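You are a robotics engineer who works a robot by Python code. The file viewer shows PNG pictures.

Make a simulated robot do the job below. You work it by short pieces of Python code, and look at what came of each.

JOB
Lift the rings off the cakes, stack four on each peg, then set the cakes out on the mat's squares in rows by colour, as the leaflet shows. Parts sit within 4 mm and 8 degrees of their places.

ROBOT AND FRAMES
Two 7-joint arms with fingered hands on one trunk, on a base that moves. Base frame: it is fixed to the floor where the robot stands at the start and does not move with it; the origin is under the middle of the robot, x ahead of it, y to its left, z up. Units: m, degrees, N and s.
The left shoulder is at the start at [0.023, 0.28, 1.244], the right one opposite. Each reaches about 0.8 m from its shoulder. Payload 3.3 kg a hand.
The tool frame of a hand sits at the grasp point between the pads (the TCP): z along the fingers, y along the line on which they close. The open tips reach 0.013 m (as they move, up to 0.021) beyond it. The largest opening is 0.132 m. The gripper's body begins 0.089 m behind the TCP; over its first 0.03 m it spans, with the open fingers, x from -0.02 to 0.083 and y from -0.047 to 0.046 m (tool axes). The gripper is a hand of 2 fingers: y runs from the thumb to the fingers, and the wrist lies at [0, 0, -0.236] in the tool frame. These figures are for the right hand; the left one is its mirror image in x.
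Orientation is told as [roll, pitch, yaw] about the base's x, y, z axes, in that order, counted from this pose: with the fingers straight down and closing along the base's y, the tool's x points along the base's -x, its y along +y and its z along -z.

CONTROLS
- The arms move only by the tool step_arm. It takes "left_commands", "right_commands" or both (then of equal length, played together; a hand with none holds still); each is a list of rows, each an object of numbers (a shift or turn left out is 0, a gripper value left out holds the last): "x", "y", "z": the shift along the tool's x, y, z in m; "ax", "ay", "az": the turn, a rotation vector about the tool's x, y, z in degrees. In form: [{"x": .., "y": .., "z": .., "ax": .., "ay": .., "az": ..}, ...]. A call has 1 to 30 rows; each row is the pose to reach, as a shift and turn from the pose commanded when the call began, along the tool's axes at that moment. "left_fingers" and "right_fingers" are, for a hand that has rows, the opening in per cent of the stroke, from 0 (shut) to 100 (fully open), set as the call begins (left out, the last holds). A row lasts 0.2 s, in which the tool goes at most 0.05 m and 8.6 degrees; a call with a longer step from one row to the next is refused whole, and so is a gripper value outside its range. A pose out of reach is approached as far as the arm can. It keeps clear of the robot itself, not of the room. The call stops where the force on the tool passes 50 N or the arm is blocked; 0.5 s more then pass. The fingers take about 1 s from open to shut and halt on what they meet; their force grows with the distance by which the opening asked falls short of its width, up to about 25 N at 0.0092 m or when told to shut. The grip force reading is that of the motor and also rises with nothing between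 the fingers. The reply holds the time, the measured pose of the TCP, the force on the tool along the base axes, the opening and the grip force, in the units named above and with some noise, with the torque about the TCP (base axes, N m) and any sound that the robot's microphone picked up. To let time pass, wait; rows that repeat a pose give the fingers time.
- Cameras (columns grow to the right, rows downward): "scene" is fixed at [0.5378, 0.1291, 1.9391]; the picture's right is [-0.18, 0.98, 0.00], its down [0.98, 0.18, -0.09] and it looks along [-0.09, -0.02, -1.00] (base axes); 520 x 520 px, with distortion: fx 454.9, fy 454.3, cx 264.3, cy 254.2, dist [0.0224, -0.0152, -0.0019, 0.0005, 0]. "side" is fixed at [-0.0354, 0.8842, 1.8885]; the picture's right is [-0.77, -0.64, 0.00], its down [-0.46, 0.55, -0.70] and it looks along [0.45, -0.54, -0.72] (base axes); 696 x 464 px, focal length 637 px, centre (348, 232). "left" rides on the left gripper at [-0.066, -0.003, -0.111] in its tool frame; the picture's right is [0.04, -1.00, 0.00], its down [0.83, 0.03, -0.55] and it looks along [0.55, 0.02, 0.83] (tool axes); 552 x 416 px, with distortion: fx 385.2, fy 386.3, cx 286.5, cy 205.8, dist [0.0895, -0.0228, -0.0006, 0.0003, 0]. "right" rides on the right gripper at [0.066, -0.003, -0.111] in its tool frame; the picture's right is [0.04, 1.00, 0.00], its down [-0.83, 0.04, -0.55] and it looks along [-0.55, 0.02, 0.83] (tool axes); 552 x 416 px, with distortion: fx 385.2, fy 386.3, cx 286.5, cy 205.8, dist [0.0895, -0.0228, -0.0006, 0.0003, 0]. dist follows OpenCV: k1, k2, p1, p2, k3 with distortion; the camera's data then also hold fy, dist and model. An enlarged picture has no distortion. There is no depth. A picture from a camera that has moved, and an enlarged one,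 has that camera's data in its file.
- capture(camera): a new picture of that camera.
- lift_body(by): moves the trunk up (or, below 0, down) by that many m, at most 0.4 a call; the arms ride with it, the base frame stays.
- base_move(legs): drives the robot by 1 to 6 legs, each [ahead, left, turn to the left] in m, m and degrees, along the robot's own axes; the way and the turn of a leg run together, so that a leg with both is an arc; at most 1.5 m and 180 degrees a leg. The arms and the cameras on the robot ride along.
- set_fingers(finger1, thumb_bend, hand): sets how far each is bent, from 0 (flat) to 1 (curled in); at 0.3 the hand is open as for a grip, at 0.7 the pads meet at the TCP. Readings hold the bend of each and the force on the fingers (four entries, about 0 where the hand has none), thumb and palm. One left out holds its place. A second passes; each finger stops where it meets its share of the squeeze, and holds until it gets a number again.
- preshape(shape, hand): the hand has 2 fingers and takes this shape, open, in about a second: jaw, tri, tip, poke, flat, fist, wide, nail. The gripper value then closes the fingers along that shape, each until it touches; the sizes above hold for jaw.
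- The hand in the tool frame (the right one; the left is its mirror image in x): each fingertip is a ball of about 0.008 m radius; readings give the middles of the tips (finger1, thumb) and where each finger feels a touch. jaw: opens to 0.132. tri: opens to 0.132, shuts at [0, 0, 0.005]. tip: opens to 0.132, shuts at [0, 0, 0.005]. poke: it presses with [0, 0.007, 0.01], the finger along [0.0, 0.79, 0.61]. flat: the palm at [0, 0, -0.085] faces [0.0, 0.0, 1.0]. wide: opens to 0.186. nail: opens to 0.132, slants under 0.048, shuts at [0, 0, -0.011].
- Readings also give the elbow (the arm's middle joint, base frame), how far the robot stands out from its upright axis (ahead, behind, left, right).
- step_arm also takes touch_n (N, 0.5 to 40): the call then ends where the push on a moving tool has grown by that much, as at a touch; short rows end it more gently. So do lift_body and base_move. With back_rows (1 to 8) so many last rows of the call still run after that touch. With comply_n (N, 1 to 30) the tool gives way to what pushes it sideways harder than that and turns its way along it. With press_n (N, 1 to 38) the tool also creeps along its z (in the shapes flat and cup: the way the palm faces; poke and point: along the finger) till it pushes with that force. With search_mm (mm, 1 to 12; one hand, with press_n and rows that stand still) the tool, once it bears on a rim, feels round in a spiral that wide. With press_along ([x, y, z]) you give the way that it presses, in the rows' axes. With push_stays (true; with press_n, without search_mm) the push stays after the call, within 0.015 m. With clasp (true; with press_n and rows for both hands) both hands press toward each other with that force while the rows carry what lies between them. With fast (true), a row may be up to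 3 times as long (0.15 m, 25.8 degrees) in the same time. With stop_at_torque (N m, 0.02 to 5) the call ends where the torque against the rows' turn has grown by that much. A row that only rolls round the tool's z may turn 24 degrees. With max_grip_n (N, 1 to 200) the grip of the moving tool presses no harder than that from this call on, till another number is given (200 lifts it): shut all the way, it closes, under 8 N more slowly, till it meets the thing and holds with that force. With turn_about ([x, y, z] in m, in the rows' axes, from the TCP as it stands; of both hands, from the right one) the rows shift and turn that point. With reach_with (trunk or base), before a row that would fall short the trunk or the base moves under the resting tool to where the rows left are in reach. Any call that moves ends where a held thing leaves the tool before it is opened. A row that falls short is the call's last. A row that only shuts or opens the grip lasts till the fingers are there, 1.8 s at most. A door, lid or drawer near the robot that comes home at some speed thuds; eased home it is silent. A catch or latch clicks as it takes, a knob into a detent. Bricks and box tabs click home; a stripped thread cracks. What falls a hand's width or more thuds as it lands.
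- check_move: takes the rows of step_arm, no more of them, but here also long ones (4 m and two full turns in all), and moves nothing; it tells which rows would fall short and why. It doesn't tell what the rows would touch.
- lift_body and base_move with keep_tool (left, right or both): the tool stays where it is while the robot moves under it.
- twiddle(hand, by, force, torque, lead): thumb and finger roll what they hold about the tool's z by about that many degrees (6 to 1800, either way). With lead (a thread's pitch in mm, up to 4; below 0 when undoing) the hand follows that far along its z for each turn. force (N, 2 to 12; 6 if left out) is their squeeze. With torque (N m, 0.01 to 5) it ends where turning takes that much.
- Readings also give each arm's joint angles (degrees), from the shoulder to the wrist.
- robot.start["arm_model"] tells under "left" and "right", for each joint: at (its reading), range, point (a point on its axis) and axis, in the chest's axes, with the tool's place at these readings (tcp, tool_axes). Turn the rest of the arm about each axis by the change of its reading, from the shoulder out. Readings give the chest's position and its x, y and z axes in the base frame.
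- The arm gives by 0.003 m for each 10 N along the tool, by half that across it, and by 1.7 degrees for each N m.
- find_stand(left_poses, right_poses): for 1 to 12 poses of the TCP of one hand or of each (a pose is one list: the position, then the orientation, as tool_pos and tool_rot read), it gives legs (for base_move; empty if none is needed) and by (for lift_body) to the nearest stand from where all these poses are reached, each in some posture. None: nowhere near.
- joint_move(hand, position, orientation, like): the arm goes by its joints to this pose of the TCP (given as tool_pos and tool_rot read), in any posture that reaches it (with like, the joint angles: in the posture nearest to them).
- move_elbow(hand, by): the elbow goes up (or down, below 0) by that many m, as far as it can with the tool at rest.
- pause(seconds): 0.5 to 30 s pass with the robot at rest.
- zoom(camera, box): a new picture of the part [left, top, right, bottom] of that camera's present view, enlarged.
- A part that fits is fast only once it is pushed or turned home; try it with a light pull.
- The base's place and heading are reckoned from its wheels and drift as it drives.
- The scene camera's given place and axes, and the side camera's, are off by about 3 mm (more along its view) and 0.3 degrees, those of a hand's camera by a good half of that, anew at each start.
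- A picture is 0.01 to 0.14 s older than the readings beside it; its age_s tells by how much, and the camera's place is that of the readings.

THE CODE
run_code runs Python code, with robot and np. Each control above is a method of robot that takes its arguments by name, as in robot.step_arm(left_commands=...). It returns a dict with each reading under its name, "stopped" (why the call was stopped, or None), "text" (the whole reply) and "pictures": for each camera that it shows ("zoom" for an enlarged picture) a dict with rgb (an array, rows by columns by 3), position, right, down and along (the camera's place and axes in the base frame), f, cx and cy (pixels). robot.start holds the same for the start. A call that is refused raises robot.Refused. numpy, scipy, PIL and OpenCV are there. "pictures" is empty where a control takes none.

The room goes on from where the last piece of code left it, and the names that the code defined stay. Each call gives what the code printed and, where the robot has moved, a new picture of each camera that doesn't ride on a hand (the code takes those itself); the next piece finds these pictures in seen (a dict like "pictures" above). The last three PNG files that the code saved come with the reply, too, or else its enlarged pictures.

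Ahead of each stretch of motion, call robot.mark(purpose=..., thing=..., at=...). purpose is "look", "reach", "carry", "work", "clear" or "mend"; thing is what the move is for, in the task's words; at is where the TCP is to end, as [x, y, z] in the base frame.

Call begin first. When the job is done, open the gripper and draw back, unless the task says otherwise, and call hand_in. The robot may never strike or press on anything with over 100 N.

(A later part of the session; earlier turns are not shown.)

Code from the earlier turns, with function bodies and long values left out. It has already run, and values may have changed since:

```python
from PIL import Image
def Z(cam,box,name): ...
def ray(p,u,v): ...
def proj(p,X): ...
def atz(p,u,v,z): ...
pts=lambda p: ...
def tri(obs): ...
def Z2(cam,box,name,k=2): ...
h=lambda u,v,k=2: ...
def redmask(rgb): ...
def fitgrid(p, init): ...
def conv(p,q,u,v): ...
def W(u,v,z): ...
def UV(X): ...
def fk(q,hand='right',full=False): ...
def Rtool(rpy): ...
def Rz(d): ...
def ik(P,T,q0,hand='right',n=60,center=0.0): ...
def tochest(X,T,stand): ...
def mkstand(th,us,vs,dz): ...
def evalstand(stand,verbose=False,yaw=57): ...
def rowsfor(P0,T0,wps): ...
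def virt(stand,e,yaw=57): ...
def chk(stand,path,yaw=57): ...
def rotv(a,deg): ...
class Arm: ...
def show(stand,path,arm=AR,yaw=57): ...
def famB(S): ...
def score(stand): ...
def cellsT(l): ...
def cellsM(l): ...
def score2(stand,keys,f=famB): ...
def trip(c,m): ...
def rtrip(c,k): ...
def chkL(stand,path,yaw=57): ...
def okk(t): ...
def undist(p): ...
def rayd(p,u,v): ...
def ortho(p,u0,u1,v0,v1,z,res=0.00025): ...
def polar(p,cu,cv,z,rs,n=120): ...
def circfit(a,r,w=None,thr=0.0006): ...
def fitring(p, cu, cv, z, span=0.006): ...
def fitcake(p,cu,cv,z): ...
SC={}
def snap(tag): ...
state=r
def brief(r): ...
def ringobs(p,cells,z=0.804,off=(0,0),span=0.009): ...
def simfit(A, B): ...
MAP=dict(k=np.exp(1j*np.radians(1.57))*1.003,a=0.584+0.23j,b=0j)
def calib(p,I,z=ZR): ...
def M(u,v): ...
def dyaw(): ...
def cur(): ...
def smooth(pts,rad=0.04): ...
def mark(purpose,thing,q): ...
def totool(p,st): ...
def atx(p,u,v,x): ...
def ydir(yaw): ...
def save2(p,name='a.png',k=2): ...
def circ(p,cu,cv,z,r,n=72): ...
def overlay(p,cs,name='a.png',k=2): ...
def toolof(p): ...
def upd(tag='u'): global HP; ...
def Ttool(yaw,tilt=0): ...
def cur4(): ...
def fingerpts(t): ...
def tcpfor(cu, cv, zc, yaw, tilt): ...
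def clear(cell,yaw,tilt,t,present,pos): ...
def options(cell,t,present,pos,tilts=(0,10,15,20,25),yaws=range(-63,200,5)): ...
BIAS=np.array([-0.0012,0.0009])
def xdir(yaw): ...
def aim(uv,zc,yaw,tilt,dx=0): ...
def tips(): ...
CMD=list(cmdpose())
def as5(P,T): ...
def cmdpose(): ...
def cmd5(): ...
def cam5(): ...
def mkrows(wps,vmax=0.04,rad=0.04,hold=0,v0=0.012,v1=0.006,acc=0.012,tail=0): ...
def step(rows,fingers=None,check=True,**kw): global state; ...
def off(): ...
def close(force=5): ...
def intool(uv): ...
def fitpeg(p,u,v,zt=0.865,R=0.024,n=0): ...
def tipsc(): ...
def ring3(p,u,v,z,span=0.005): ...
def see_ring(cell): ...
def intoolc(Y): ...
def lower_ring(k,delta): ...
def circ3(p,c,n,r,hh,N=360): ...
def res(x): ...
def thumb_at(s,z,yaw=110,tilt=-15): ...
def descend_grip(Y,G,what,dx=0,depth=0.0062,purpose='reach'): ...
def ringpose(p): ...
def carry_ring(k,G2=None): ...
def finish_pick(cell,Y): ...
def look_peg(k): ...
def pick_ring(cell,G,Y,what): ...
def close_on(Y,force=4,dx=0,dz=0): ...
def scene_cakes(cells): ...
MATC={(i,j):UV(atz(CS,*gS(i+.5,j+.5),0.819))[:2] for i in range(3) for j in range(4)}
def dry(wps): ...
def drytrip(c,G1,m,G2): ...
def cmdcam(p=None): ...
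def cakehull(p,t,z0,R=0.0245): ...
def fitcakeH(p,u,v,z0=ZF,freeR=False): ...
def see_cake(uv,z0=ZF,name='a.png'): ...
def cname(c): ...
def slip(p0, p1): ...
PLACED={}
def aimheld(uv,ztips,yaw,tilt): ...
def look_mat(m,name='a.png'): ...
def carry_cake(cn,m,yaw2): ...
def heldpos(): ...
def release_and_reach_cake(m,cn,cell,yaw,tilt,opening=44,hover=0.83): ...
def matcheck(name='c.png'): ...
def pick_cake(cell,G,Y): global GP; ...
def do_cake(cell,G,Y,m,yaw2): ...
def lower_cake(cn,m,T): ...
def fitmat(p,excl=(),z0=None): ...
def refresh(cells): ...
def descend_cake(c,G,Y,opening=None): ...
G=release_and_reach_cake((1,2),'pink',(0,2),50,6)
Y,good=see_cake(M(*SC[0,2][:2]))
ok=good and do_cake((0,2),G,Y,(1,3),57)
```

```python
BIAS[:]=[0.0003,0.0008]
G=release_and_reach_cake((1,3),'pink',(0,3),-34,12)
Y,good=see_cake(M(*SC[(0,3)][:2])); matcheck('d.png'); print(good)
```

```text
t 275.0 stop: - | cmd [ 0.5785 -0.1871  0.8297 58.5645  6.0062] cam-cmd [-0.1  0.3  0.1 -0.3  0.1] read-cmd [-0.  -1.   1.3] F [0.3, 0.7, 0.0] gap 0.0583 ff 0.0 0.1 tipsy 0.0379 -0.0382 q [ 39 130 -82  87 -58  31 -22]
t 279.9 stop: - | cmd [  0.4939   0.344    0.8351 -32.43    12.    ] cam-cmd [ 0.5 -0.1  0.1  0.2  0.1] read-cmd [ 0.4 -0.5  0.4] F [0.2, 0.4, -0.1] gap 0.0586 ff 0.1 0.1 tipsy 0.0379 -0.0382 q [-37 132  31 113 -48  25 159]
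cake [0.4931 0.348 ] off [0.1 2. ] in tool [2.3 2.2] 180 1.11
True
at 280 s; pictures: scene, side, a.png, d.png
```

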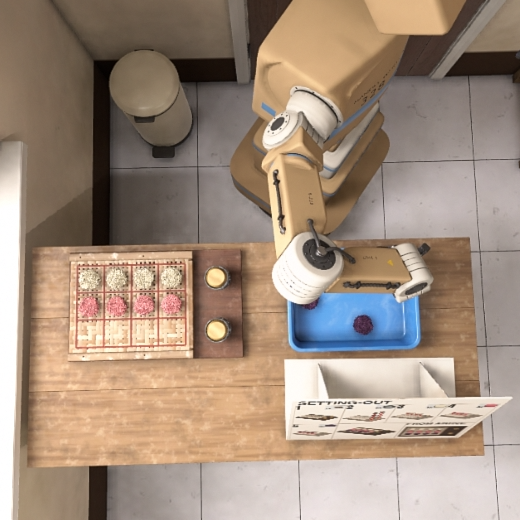

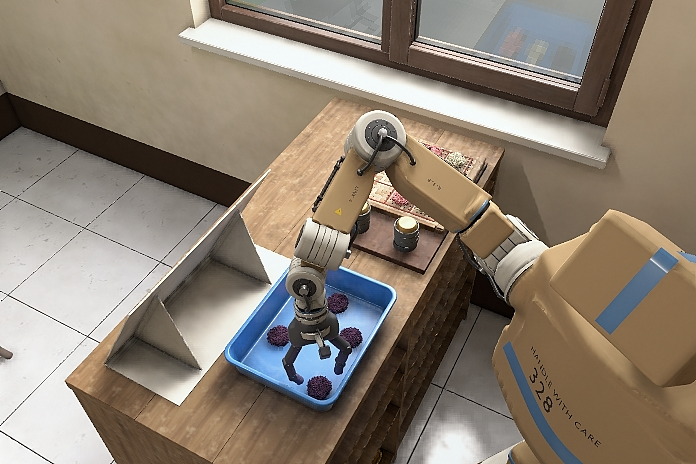

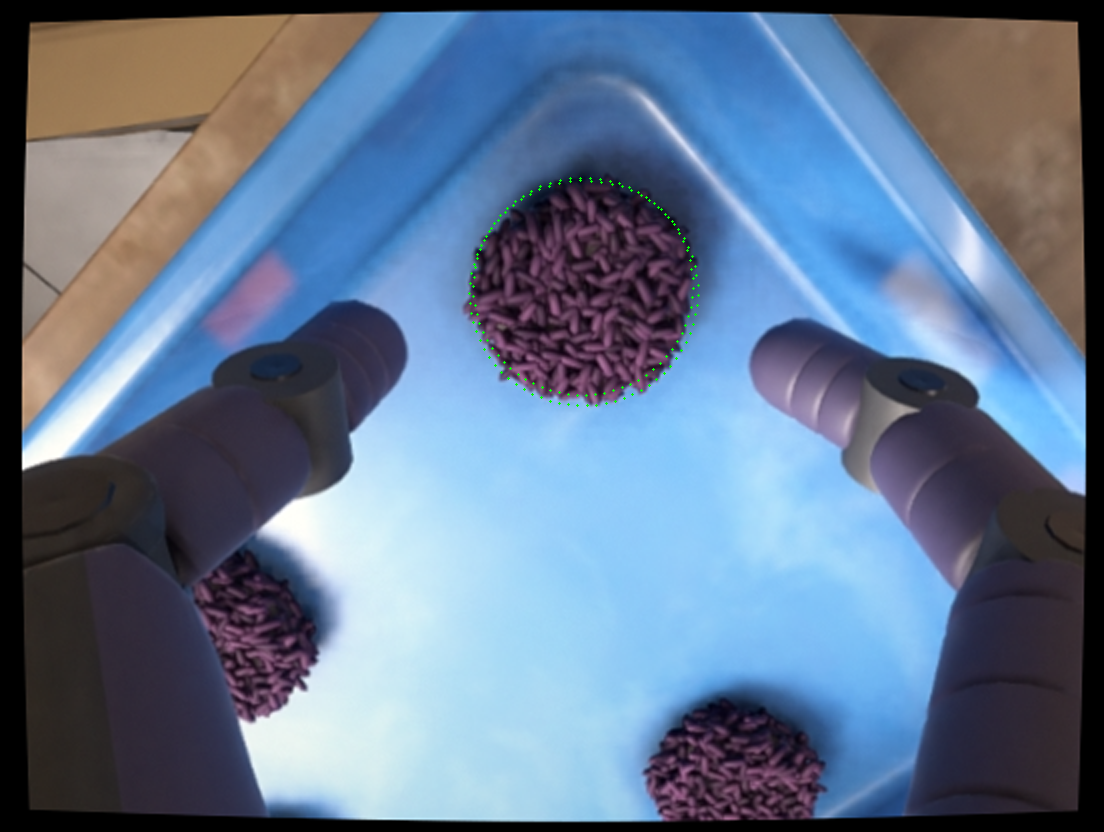

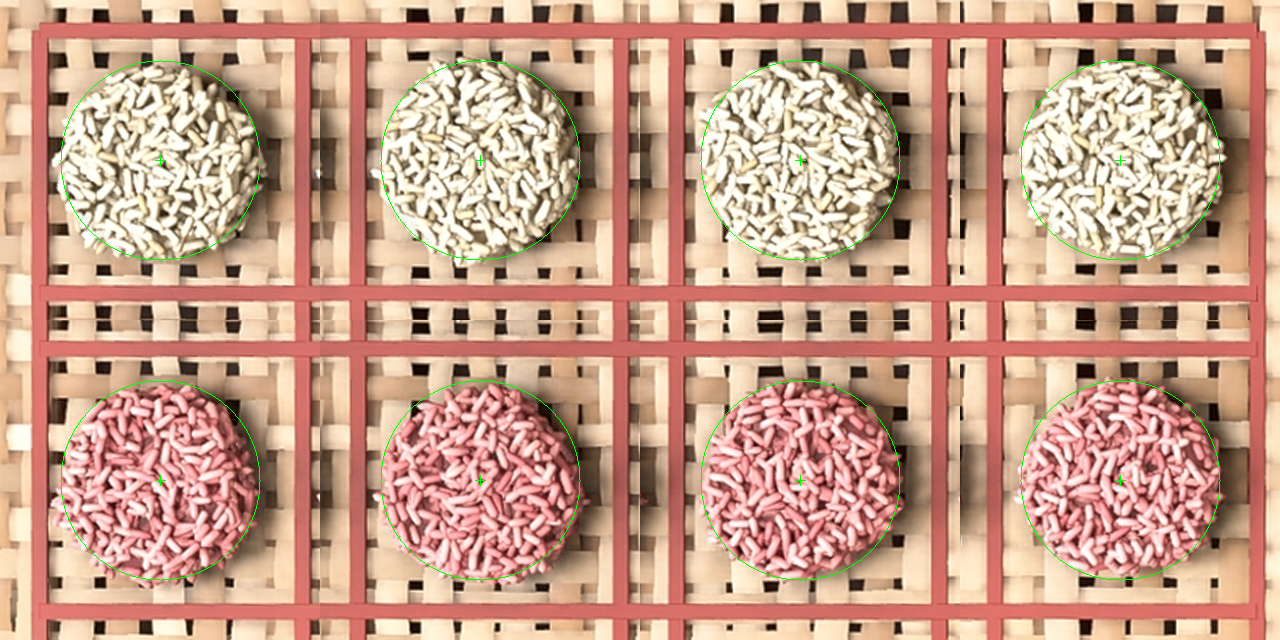

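```python
ok=good and do_cake((0,3),G,Y,(2,3),57); print(ok)
```

```text
t 282.2 stop: - | cmd [  0.4935   0.3465   0.7982 -32.43    12.    ] cam-cmd [-0.1 -1.  -1.4  0.2  0. ] read-cmd [-0.2 -1.1 -0.7] F [0.1, -0.1, -0.5] gap 0.0586 ff 0.1 0.0 tipsy 0.0379 -0.0382 q [-44 133  30 113 -45  20 159]
cake [0.4938 0.3483] off [0.7 0.3] in tool [0.  1.5] 176 1.15
t 283.5 stop: - | cmd [  0.4942   0.3468   0.7982 -32.43    12.    ] cam-cmd [ 0.4  0.4 -1.2  0.2  0.1] read-cmd [ 0.2 -0.   0. ] F [0.5, -0.3, 1.0] gap 0.0437 ff 5.0 3.8 tipsy 0.0318 -0.0296 q [-44 133  30 112 -44  20 159]
[[-0.0022, 0.0265, 0.0066], [0.0009, -0.0233, 0.0037]]
cake [0.4949 0.3492] off [1.1 0.9] in tool [0.1 2.2] 155 1.21
t 289.0 stop: - | cmd [ 0.6463 -0.1859  0.8392 58.57   12.    ] cam-cmd [ 1.4 -0.3 -0.4 -0.2  0.1] read-cmd [ 0.4 -0.5  0. ] F [0.5, -0.3, 0.3] gap 0.0442 ff 3.4 3.4 tipsy 0.0298 -0.0294 q [  2 119 -68  64 -49  50 -19]
mat fit [0.0002 0.0017 0.0001 0.0022] (np.int64(3262), np.int64(3145)) 0.0012 square [ 0.643  -0.1853  0.8151] delta mm [-0.9 -0.1] slip [(3, 1, 0.56), (-1, 1, 0.73), (0, -2, 0.63), (1, 3, 0.71)]
t 290.7 stop: stopped in row 6 (right hand): the force on the tool changed by as muc | cmd [ 0.6455 -0.1865  0.8288 58.5742 11.9754] cam-cmd [-0.8  0.8 -0.6 -0.4  0.1] read-cmd [-0.8 -0.7  0.2] F [0.0, 0.0, 0.5] gap 0.0446 ff 3.9 3.7 tipsy 0.0298 -0.0294 q [  3 118 -68  65 -49  49 -18]
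mat fit [ 0.0001  0.0014 -0.0004 -0.0024] (np.int64(4277), np.int64(3713)) 0.0011 square [ 0.6433 -0.1859  0.8146] delta mm [ 0.2 -0.1] slip [(3, 1, 0.56), (-2, 1, 0.73), (0, -2, 0.64), (1, 4, 0.69)]
seat mm 1.0 error mm [ 0.1 -0.5]
True
at 291 s; pictures: scene, side, c.png, a.png, b.png
```

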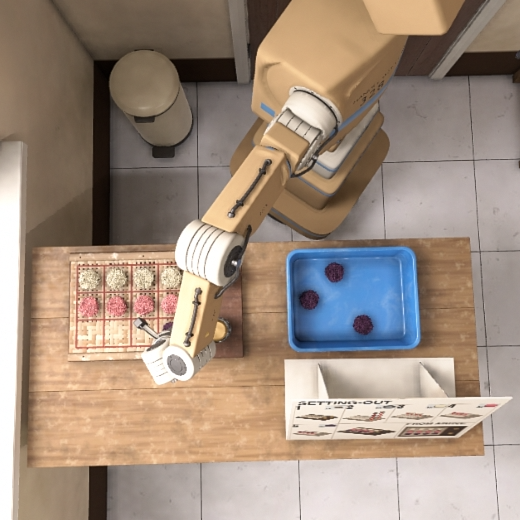

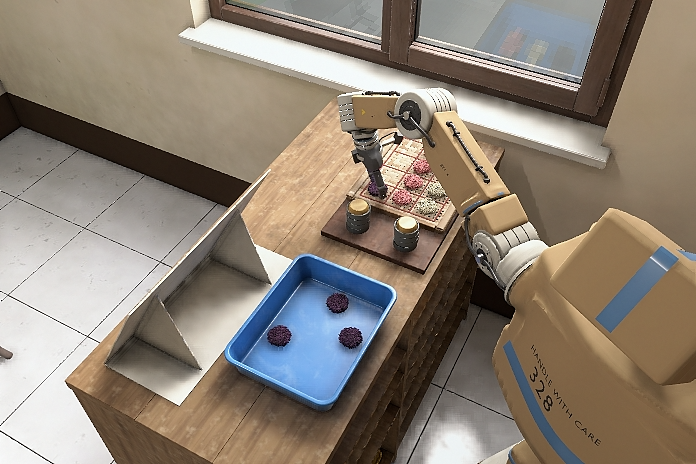

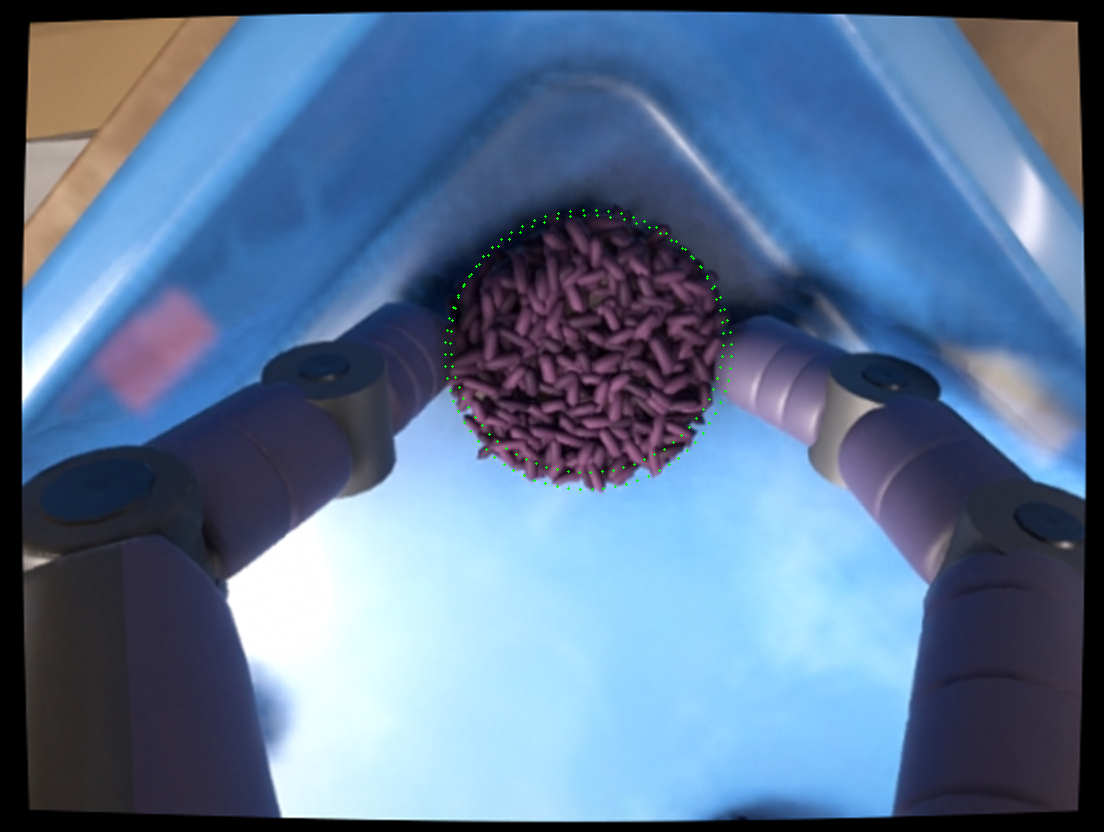

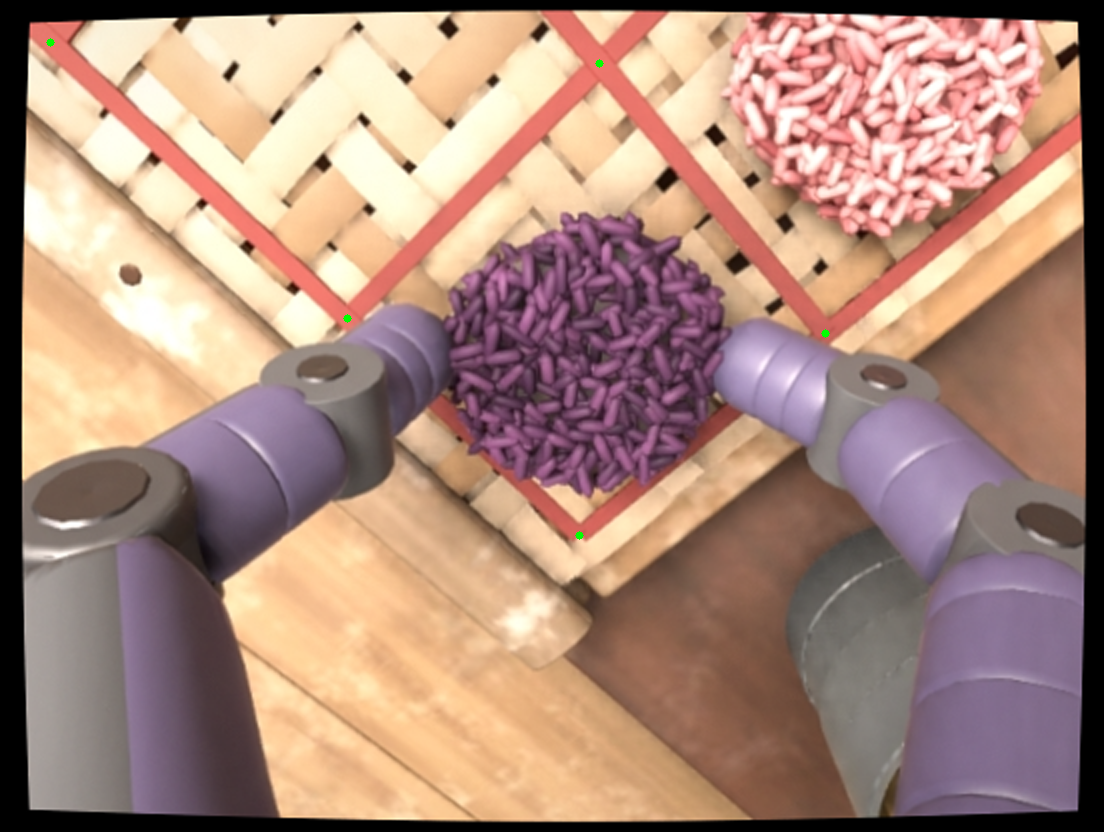

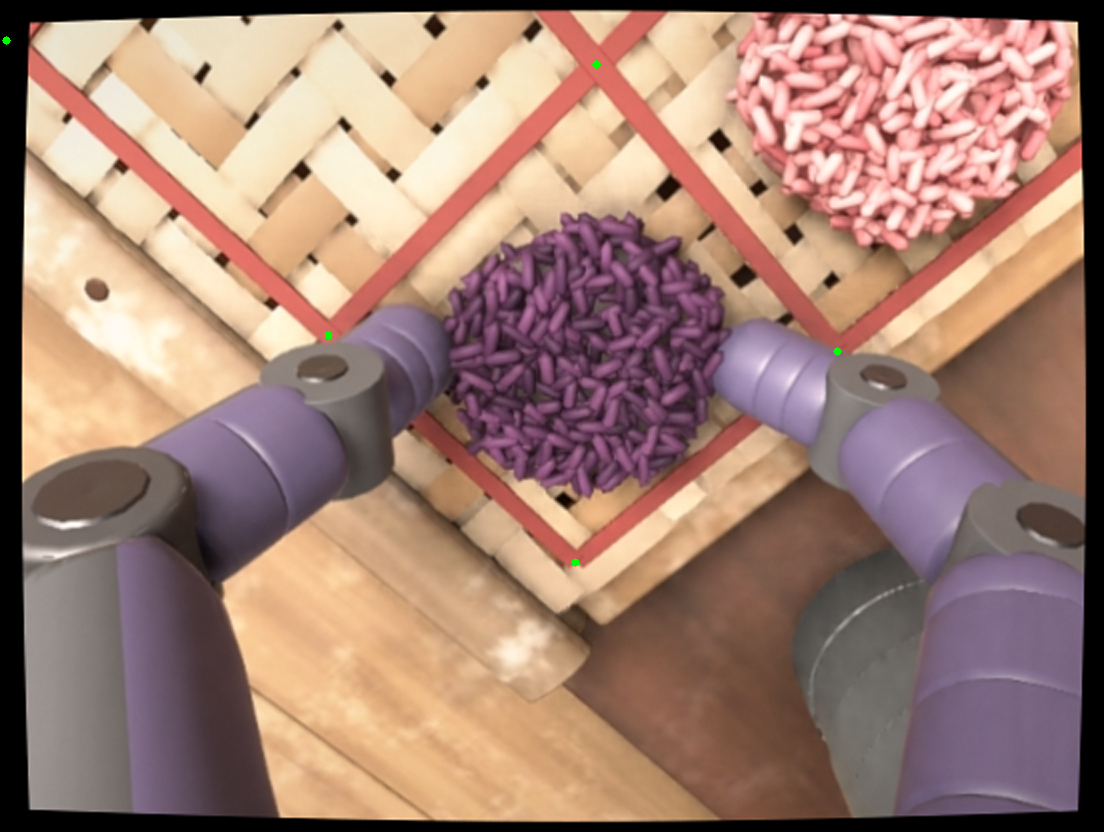

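```python
refresh([(0,1),(1,0),(2,2)])
BIAS[:]=[0.0010,0.0008]
drytrip((2,2),(-28,-12),(2,2),(-33,-12))
G=release_and_reach_cake((2,3),'purple',(2,2),-28,-12)
Y,good=see_cake(M(*SC[(2,2)][:2])); matcheck('d.png'); print(good)
```

```text
(0, 1) [-1.  -3.9] [0.0247 0.95   0.0008]
(1, 0) [-1.2 -4.2] [0.0246 0.925  0.0008]
(2, 2) [-0.5 -4.5] [0.0247 0.95   0.0009]
(2, 2) (2, 2) (np.float64(-26.43), -12) every row is in reach
t 291.7 stop: - | cmd [ 0.6455 -0.1865  0.8288 58.5742 11.9754] cam-cmd [-0.8  0.8 -0.4 -0.4  0.1] read-cmd [-0.7 -0.8  0.4] F [-0.3, 0.1, -0.1] gap 0.0582 ff 0.1 0.0 tipsy 0.0368 -0.0378 q [  3 118 -68  65 -49  49 -18]
t 296.1 stop: - | cmd [  0.6272   0.283    0.8351 -26.43   -12.    ] cam-cmd [-1.  -0.4  0.3 -0.1 -0. ] read-cmd [-1.   0.1  0.9] F [0.0, -0.3, -1.0] gap 0.0579 ff 0.1 0.0 tipsy 0.0368 -0.0382 q [-43 138  29  95 -68  19 135]
cake [0.6281 0.2853] off [1.  1.3] in tool [1.8 2.3] 180 0.95
True
at 296 s; pictures: scene, side, a.png, d.png
```

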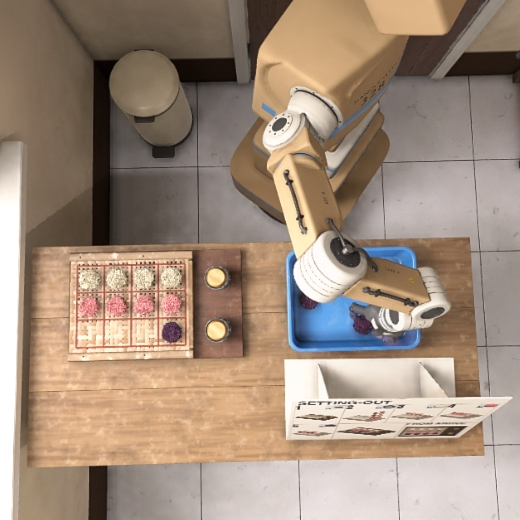

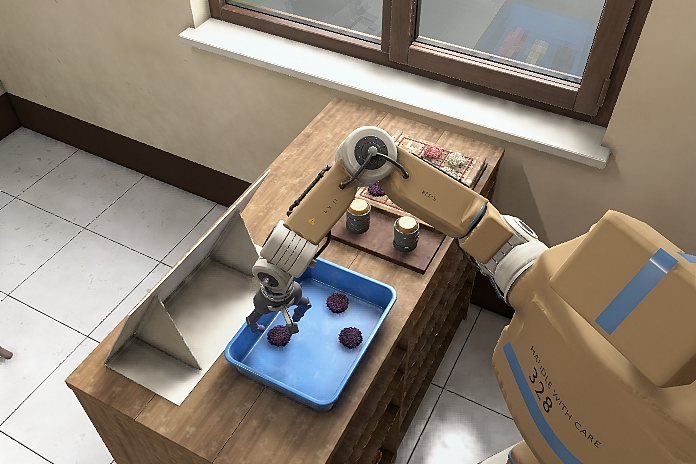

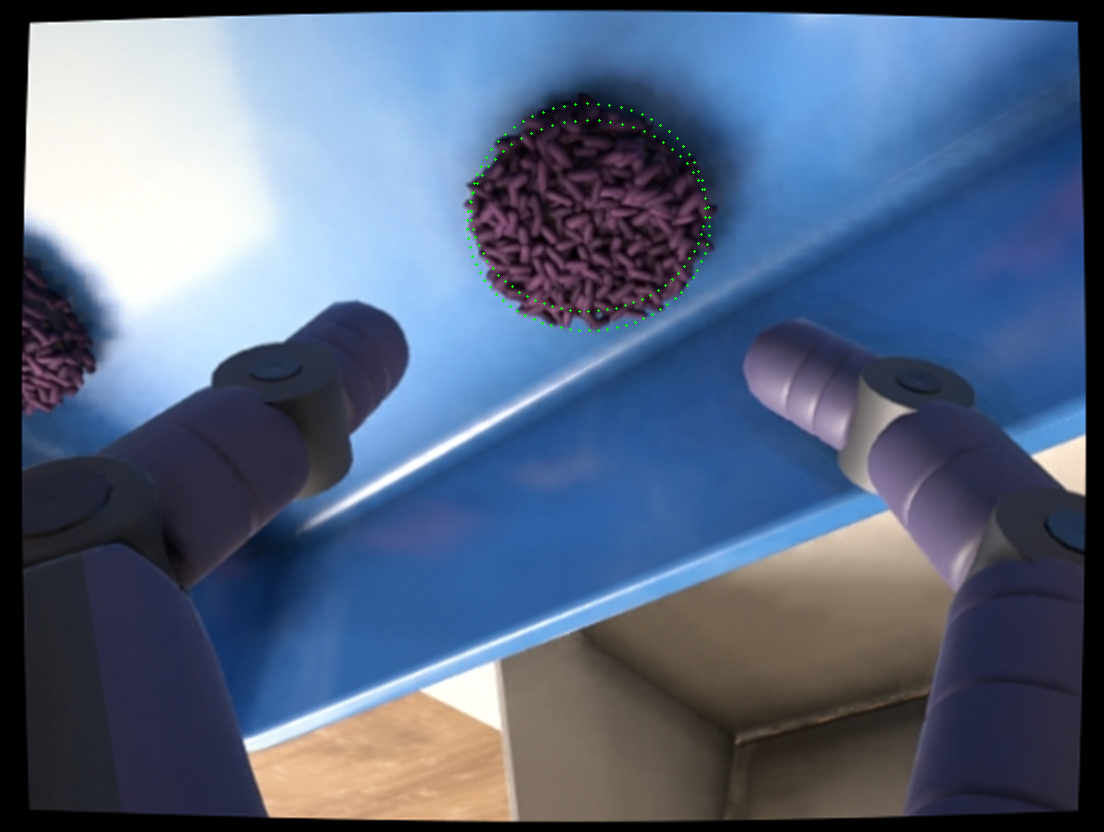

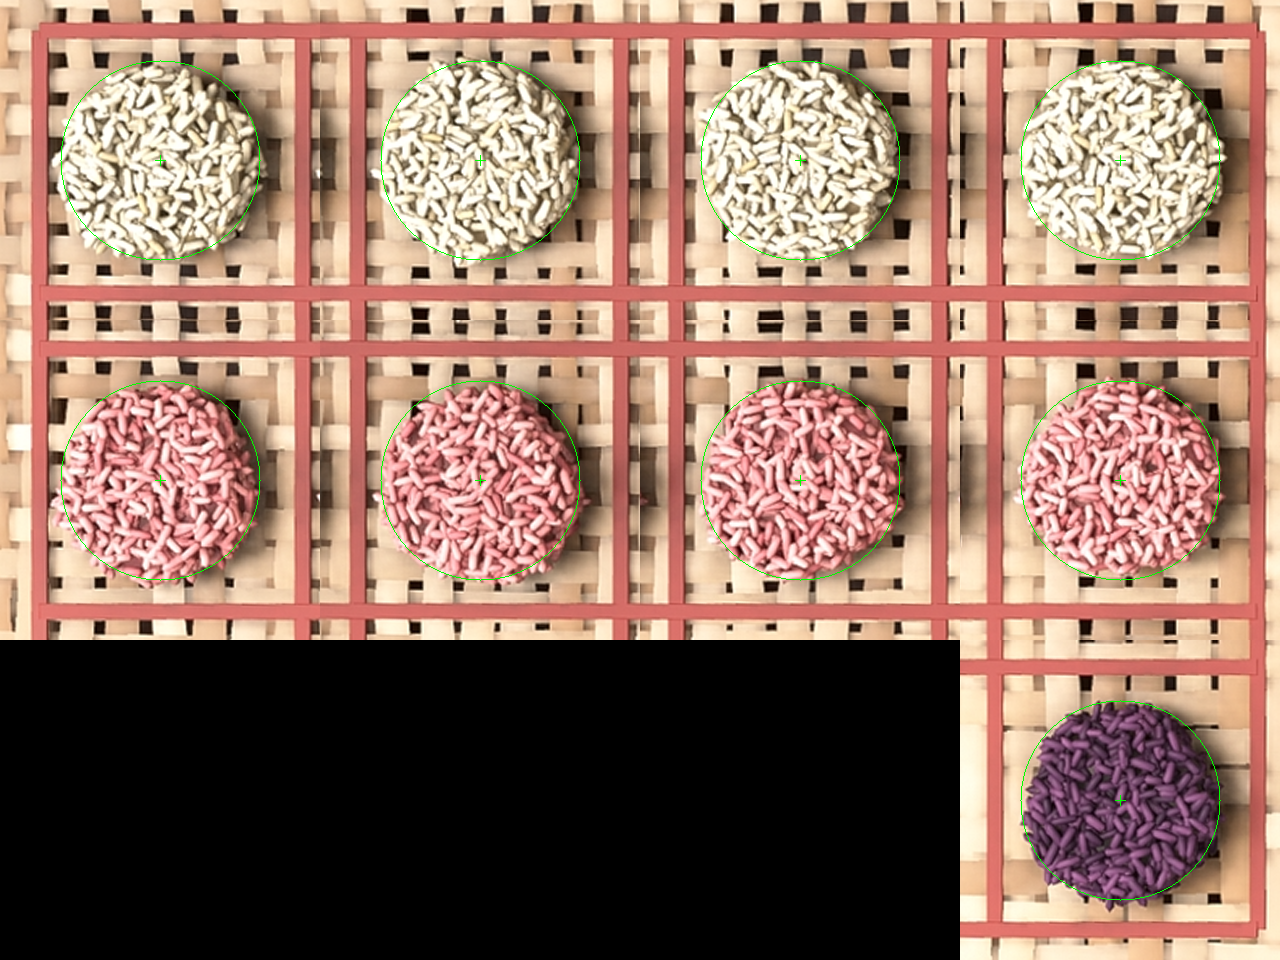

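```python
ok=good and do_cake((2,2),G,Y,(2,2),-33); print(ok)
```

```text
t 298.3 stop: - | cmd [  0.6276   0.2847   0.7982 -26.43   -12.    ] cam-cmd [-0.5 -1.7 -0.8 -0.2 -0.1] read-cmd [ 0.2 -0.9  0.2] F [0.6, -0.4, 1.3] gap 0.0579 ff 1.3 0.0 tipsy 0.0368 -0.0382 q [-49 138  29  95 -63  16 137]
cake [0.6278 0.2859] off [-0.4  0.6] in tool [1.7 1. ] 170 1.21
t 299.4 stop: - | cmd [  0.6272   0.2853   0.7982 -26.43   -12.    ] cam-cmd [-1.5  0.2 -1.  -0.1 -0. ] read-cmd [ 0.3 -0.  -0.5] F [1.4, -0.3, 1.7] gap 0.0436 ff 4.2 3.2 tipsy 0.0314 -0.03 q [-49 138  29  95 -63  16 137]
[[0.0014, 0.0258, 0.0076], [-0.0005, -0.0237, 0.0053]]
cake [0.6279 0.2862] off [0.1 0.4] in tool [1.1 1.2] 152 1.2
t 305.2 stop: - | cmd [  0.6449  -0.2524   0.8392 -31.43   -12.    ] cam-cmd [ 0.2 -1.9  0.4 -0.1  0. ] read-cmd [ 0.8 -2.1 -0.3] F [0.0, -0.2, -0.1] gap 0.0427 ff 3.2 3.2 tipsy 0.0292 -0.0293 q [ 47 126 -86  71 -55  26  58]
mat fit [ 0.0013  0.003  -0.0009  0.    ] (np.int64(3567), np.int64(1511)) 0.0011 square [ 0.646  -0.2505  0.8141] delta mm [0.4 1. ] slip [(0, 1, 0.96), (0, 1, 0.95), (0, 1, 0.94), (0, 1, 0.95)]
t 306.8 stop: stopped in row 6 (right hand): the force on the tool changed by as muc | cmd [  0.6454  -0.251    0.8296 -31.433  -11.9961] cam-cmd [-0.  -1.1  0.8 -0.2  0. ] read-cmd [ 0.9 -0.8  1.5] F [0.1, -0.5, -0.6] gap 0.0427 ff 3.4 3.3 tipsy 0.0292 -0.0293 q [ 49 126 -87  71 -54  25  58]
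mat fit [ 0.0009  0.0023 -0.0005 -0.0015] (np.int64(3631), np.int64(1683)) 0.0012 square [ 0.6457 -0.2513  0.8145] delta mm [-0.5 -1.1] slip [(0, 1, 0.96), (0, 1, 0.95), (0, 1, 0.95), (0, 1, 0.95)]
seat mm 1.9 error mm [-0.8 -0.8]
True
at 307 s; pictures: scene, side, c.png, a.png, b.png
```

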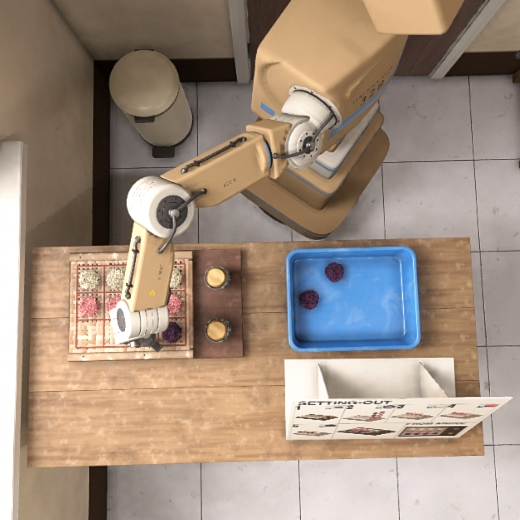

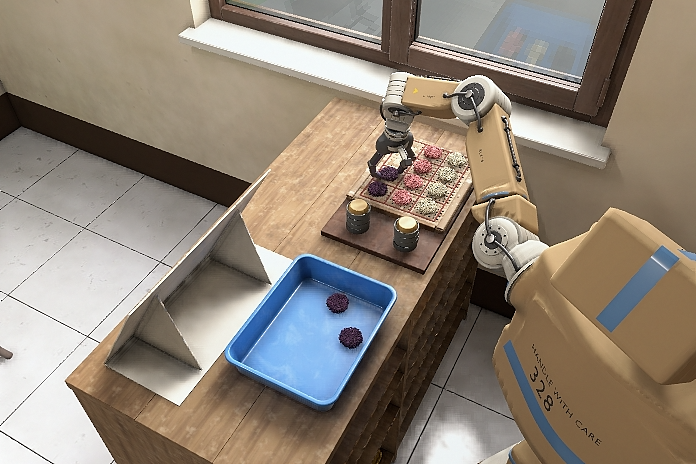

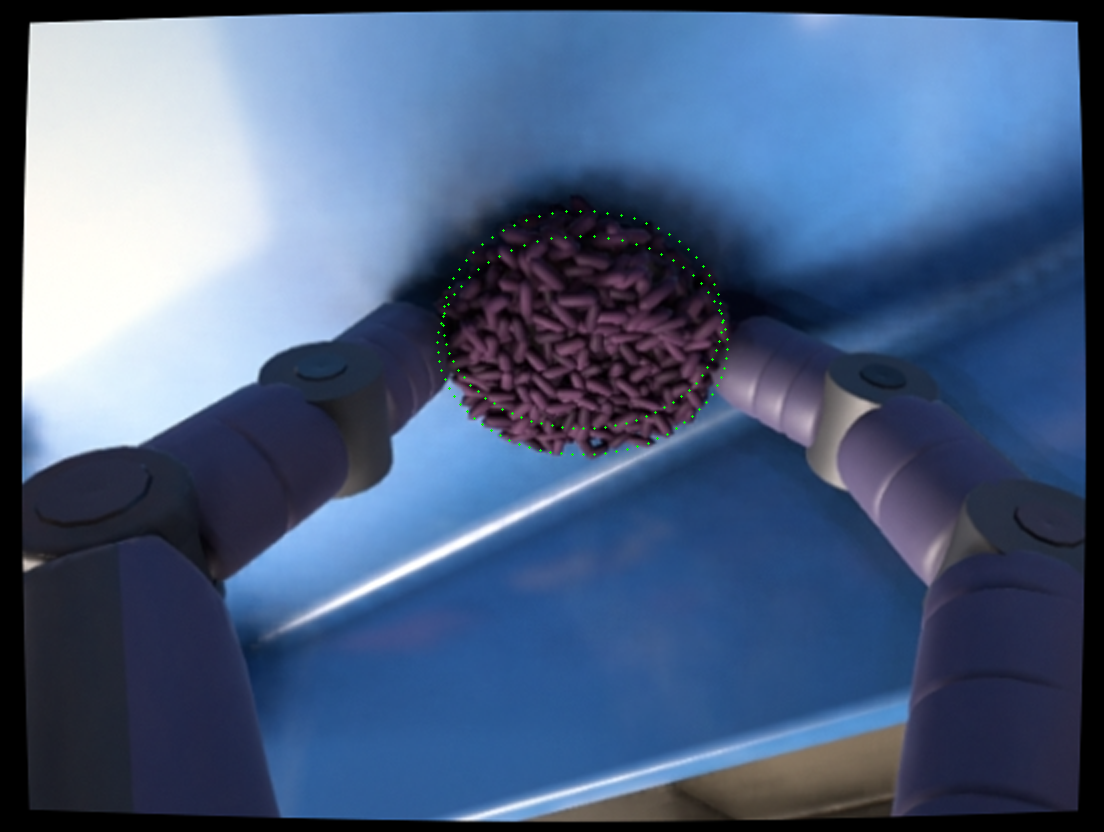

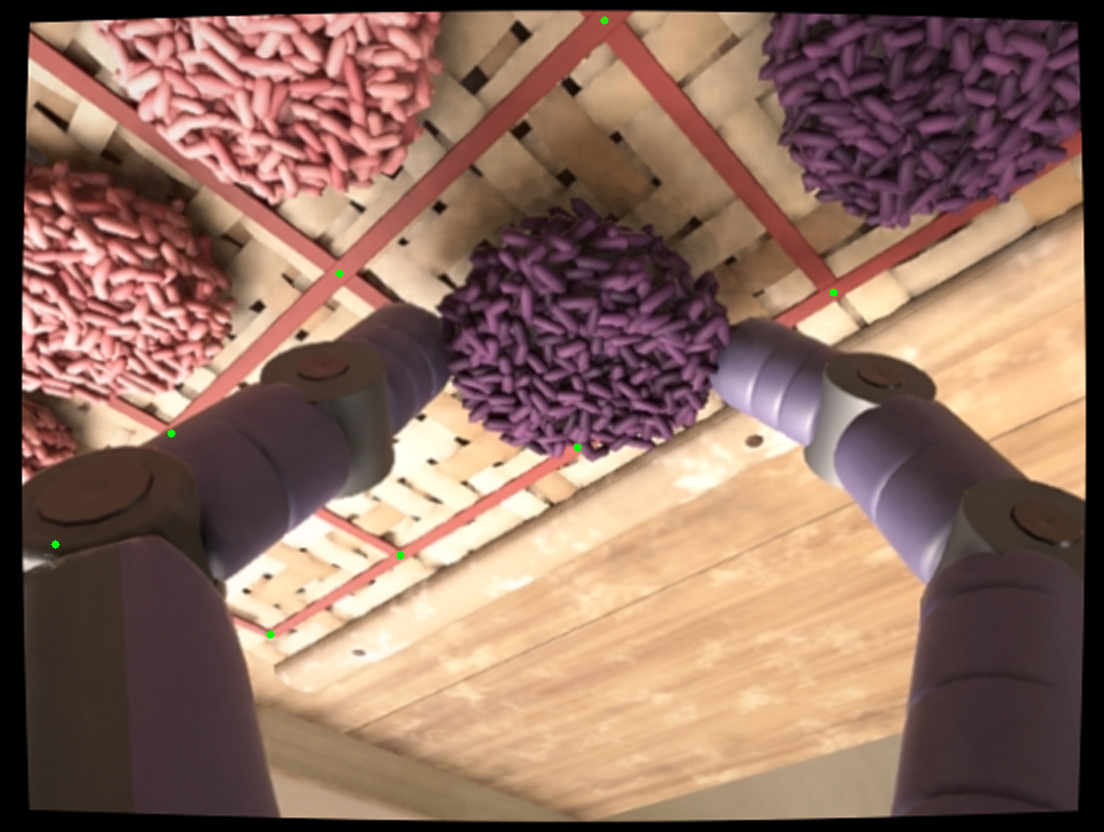

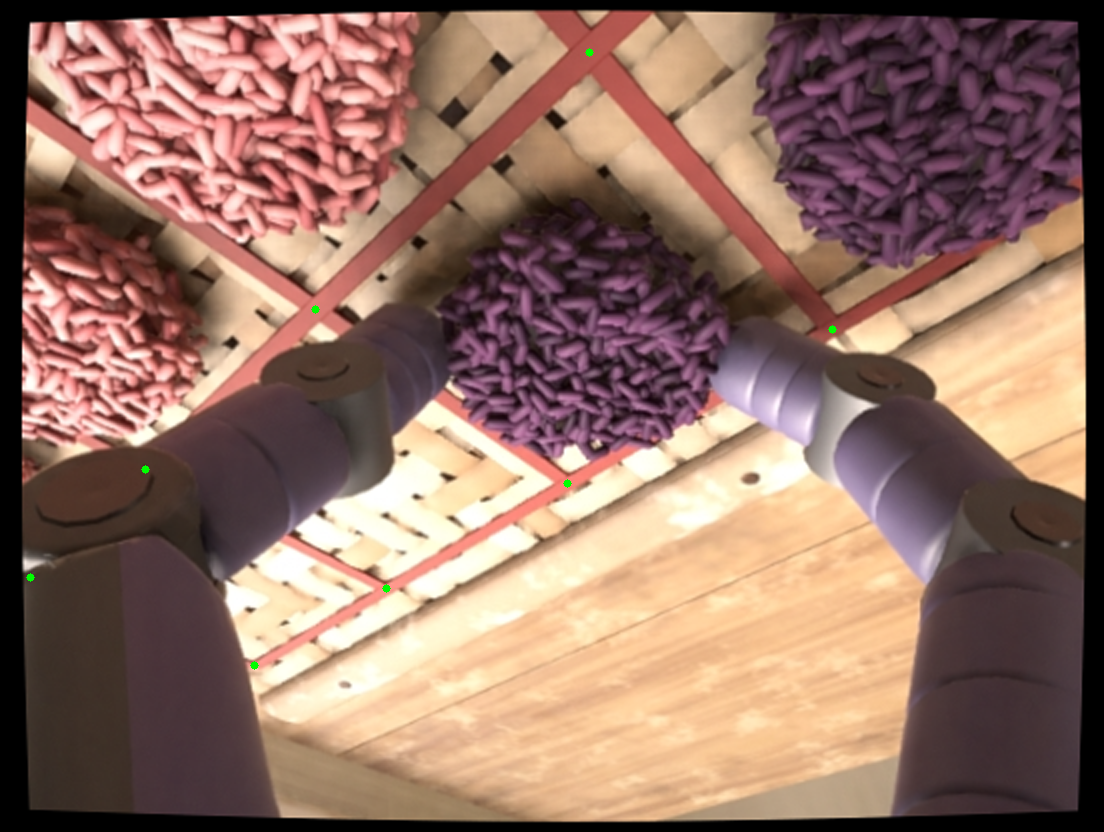

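```python
refresh([(0,1),(1,0)])
for y in (-45,-52,-60):
    for t in (-12,-14):
        drytrip((1,0),(y,t),(2,1),(-33,t))
for y in (0,-8):
    drytrip((0,1),(y,-12),(2,2),(-33,-12))
b=M(*MATC[(2,0)])
rows=rowsfor(CMD[0],CMD[1],[(W(*q[:3]),Ttool(q[3],q[4])) for q in [aim(b,0.86,-31.4,-12),aim(b,0.822,-31.4,-12)]])
print(robot.check_move(right_commands=rows)['text'])
print([j['range'] for j in robot.start['arm_model']['right']['joints']] if 'joints' in robot.start['arm_model']['right'] else robot.start['arm_model']['right'])
print(state['text'])
```

```text
(0, 1) [-1.3 -3.8] [0.0246 0.95   0.0008]
(1, 0) [-1.6 -4.1] [0.0246 0.925  0.0008]
(1, 0) (2, 1) (np.float64(-43.43), -12) every row is in reach
(1, 0) (2, 1) (np.float64(-43.43), -14) every row is in reach
(1, 0) (2, 1) (np.float64(-50.43), -12) every row is in reach
(1, 0) (2, 1) (np.float64(-50.43), -14) every row is in reach
(1, 0) (2, 1) (np.float64(-58.43), -12) every row is in reach
(1, 0) (2, 1) (np.float64(-58.43), -14) every row is in reach
(0, 1) (2, 2) (np.float64(1.5699999999999998), -12) every row is in reach
(0, 1) (2, 2) (np.float64(-6.43), -12) every row is in reach
right hand would fall short: row 1, 2 (row 1: joint 3 at its end (1 is at the shoulder); short by 0.008 m and 0.0 degrees; no clear posture reaches the last pose from here; it does with the base -0.071 m ahead and -0.071 to the left; it does with the tool turned by [-8.0, -13.0, 0.0] degrees about the base axes; with reach_with the robot looks for a place from which the rows are in reach)
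right fingertips at the last pose, as now bent (base frame): [[0.73, -0.219, 0.823], [0.7, -0.269, 0.823]]
{'at': [128.43, -7.91, -103.35, 103.24, -62.22, 31.7, 114.64], 'range': [[-66.0, 170.0], [-23.0, 147.0], [-147.0, 147.0], [2.0, 144.0], [-84.0, 84.0], [-115.0, 115.0], [-172.0, 172.0]], 'point': [[0.0159, -0.2165, 0.0005], [0.0159, -0.2825, 0.0004], [0.0835, -0.2706, 0.0544], [0.2424, -0.2155, 0.1731], [0.2365, -0.0258, 0.1098], [0.2715, -0.0101, 0.0503], [0.2726, -0.0099, -0.0046]], 'axis': [[0.0, -1.0, -0.0018], [0.6241, 0.0015, -0.7813], [0.7739, 0.1365, 0.6185], [-0.6321, 0.2273, 0.7408], [0.7623, 0.3537, 0.542], [-0.4174, 0.9087, -0.0059], [0.0202, 0.0028, -0.9998]], 'slides': [False, False, False, False, False, False, False], 'tcp': [0.2762, -0.0094, -0.186], 'tool_axes': [[-0.9998, -0.0006, -0.0202], [-0.0006, 1.0, 0.0028], [0.0202, 0.0028, -0.9998]]}
time_s: 306.8
left_tool_pos: [-0.2685, 0.688, 0.8299]
left_tool_rot: [0.0, 0.2, 67.7]
left_contact_force: [-0.3, 0.0, -0.7]
left_ft_torque: [-0.02, 0.01, 0.02]
left_finger_gap: 0.1316
left_gripper_force: 0.0
left_shape: jaw
left_bend: [0.3, 0.3]
left_finger forces: [0.1, 0.0, 0.0, 0.1, 0.0, 0.0]
left_fingertips: [[0.0, 0.074, 0.0048], [-0.0001, -0.0751, 0.0045]]
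left_joint angles: [-29.5, 143.3, 12.6, 117.4, -41.2, 23.2, -119.3]
left_elbow: [-0.3836, 0.5602, 1.2562]
right_tool_pos: [0.6846, -0.1116, 0.8311]
right_tool_rot: [-0.2, -11.8, -31.5]
right_contact_force: [0.1, -0.5, -0.6]
right_ft_torque: [-0.01, -0.03, 0.01]
right_finger_gap: 0.0427
right_gripper_force: 3.8
right_shape: jaw
right_bend: [0.57, 0.58]
right_finger forces: [3.4, 0.0, 0.0, 0.0, 3.3, 0.1]
right_fingertips: [[-0.0003, 0.0292, 0.0049], [0.0, -0.0293, 0.0046]]
right_touch: [[-0.0004, 0.0247, 0.0049], [0.0001, -0.0224, 0.004]]
right_joint angles: [48.7, 125.7, -87.4, 71.3, -54.5, 24.7, 58.1]
right_elbow: [0.4259, -0.0519, 1.1808]
right joints allow a turn about the tool's z of: [130.0, -320.0]
trunk travel left (down, up): [-0.358, 0.403]
robot x, y, heading: [-0.0432, 0.2117, 67.6]
stands out: [0.444, 0.298, 0.521, 0.812]
chest position: [-0.0341, 0.2287, 1.0749]
chest axes: [[0.3787, 0.9226, -0.0738], [-0.925, 0.3799, 0.0013], [0.0292, 0.0678, 0.9973]]
stopped in row 6 (right hand): the force on the tool changed by as much as was asked; the commanded pose now lies on the row's line, as far along as the tool got
at 307 s; pictures: scene, side, 765_zoom.png, 766_zoom.png
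```

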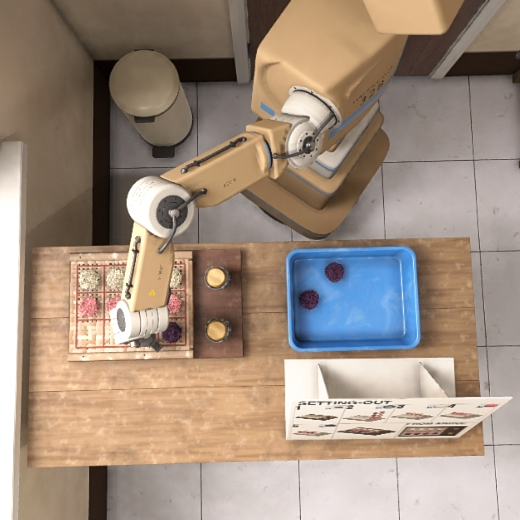

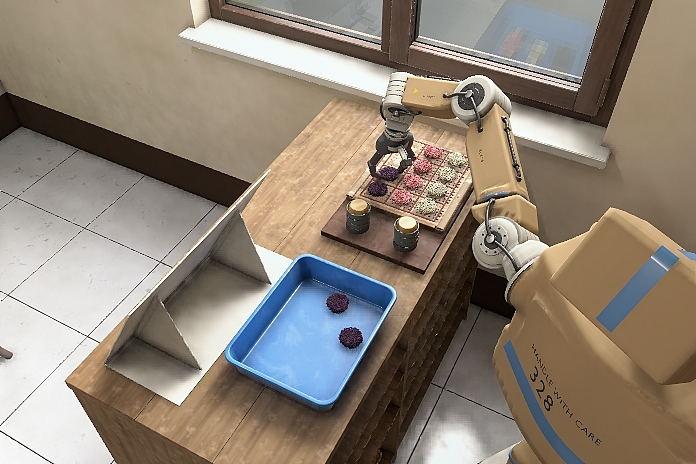

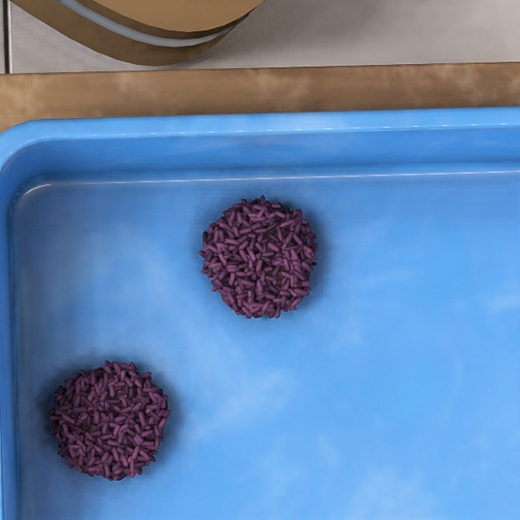

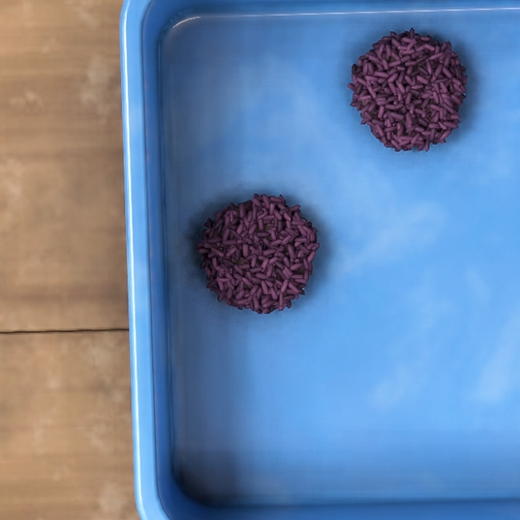

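```python
BIAS[:]=[0.0010,0.0008]
G=release_and_reach_cake((2,2),'purple',(1,0),-52,-13)
Y,good=see_cake(M(*SC[(1,0)][:2])); matcheck('d.png'); print(good)
```

```text
t 307.7 stop: - | cmd [  0.6454  -0.251    0.8296 -31.433  -11.9961] cam-cmd [-0.1 -1.1  1.  -0.2  0. ] read-cmd [ 0.8 -0.8  1.6] F [-0.8, 0.2, 0.2] gap 0.0576 ff 0.1 0.0 tipsy 0.0378 -0.0384 q [ 49 126 -87  71 -54  25  58]
t 311.8 stop: - | cmd [  0.5646   0.1497   0.8351 -50.43   -13.    ] cam-cmd [ 0.  -1.3 -0.7 -0.   0.1] read-cmd [-0.6 -0.6  0.4] F [0.2, -0.8, -0.1] gap 0.0579 ff 0.1 0.1 tipsy 0.0378 -0.0384 q [-16 130   2 125 -64  15 164]
cake [0.5651 0.1525] off [0.3 2.2] in tool [3.4 1.8] 163 1.17
True
at 312 s; pictures: scene, side, a.png, d.png
```

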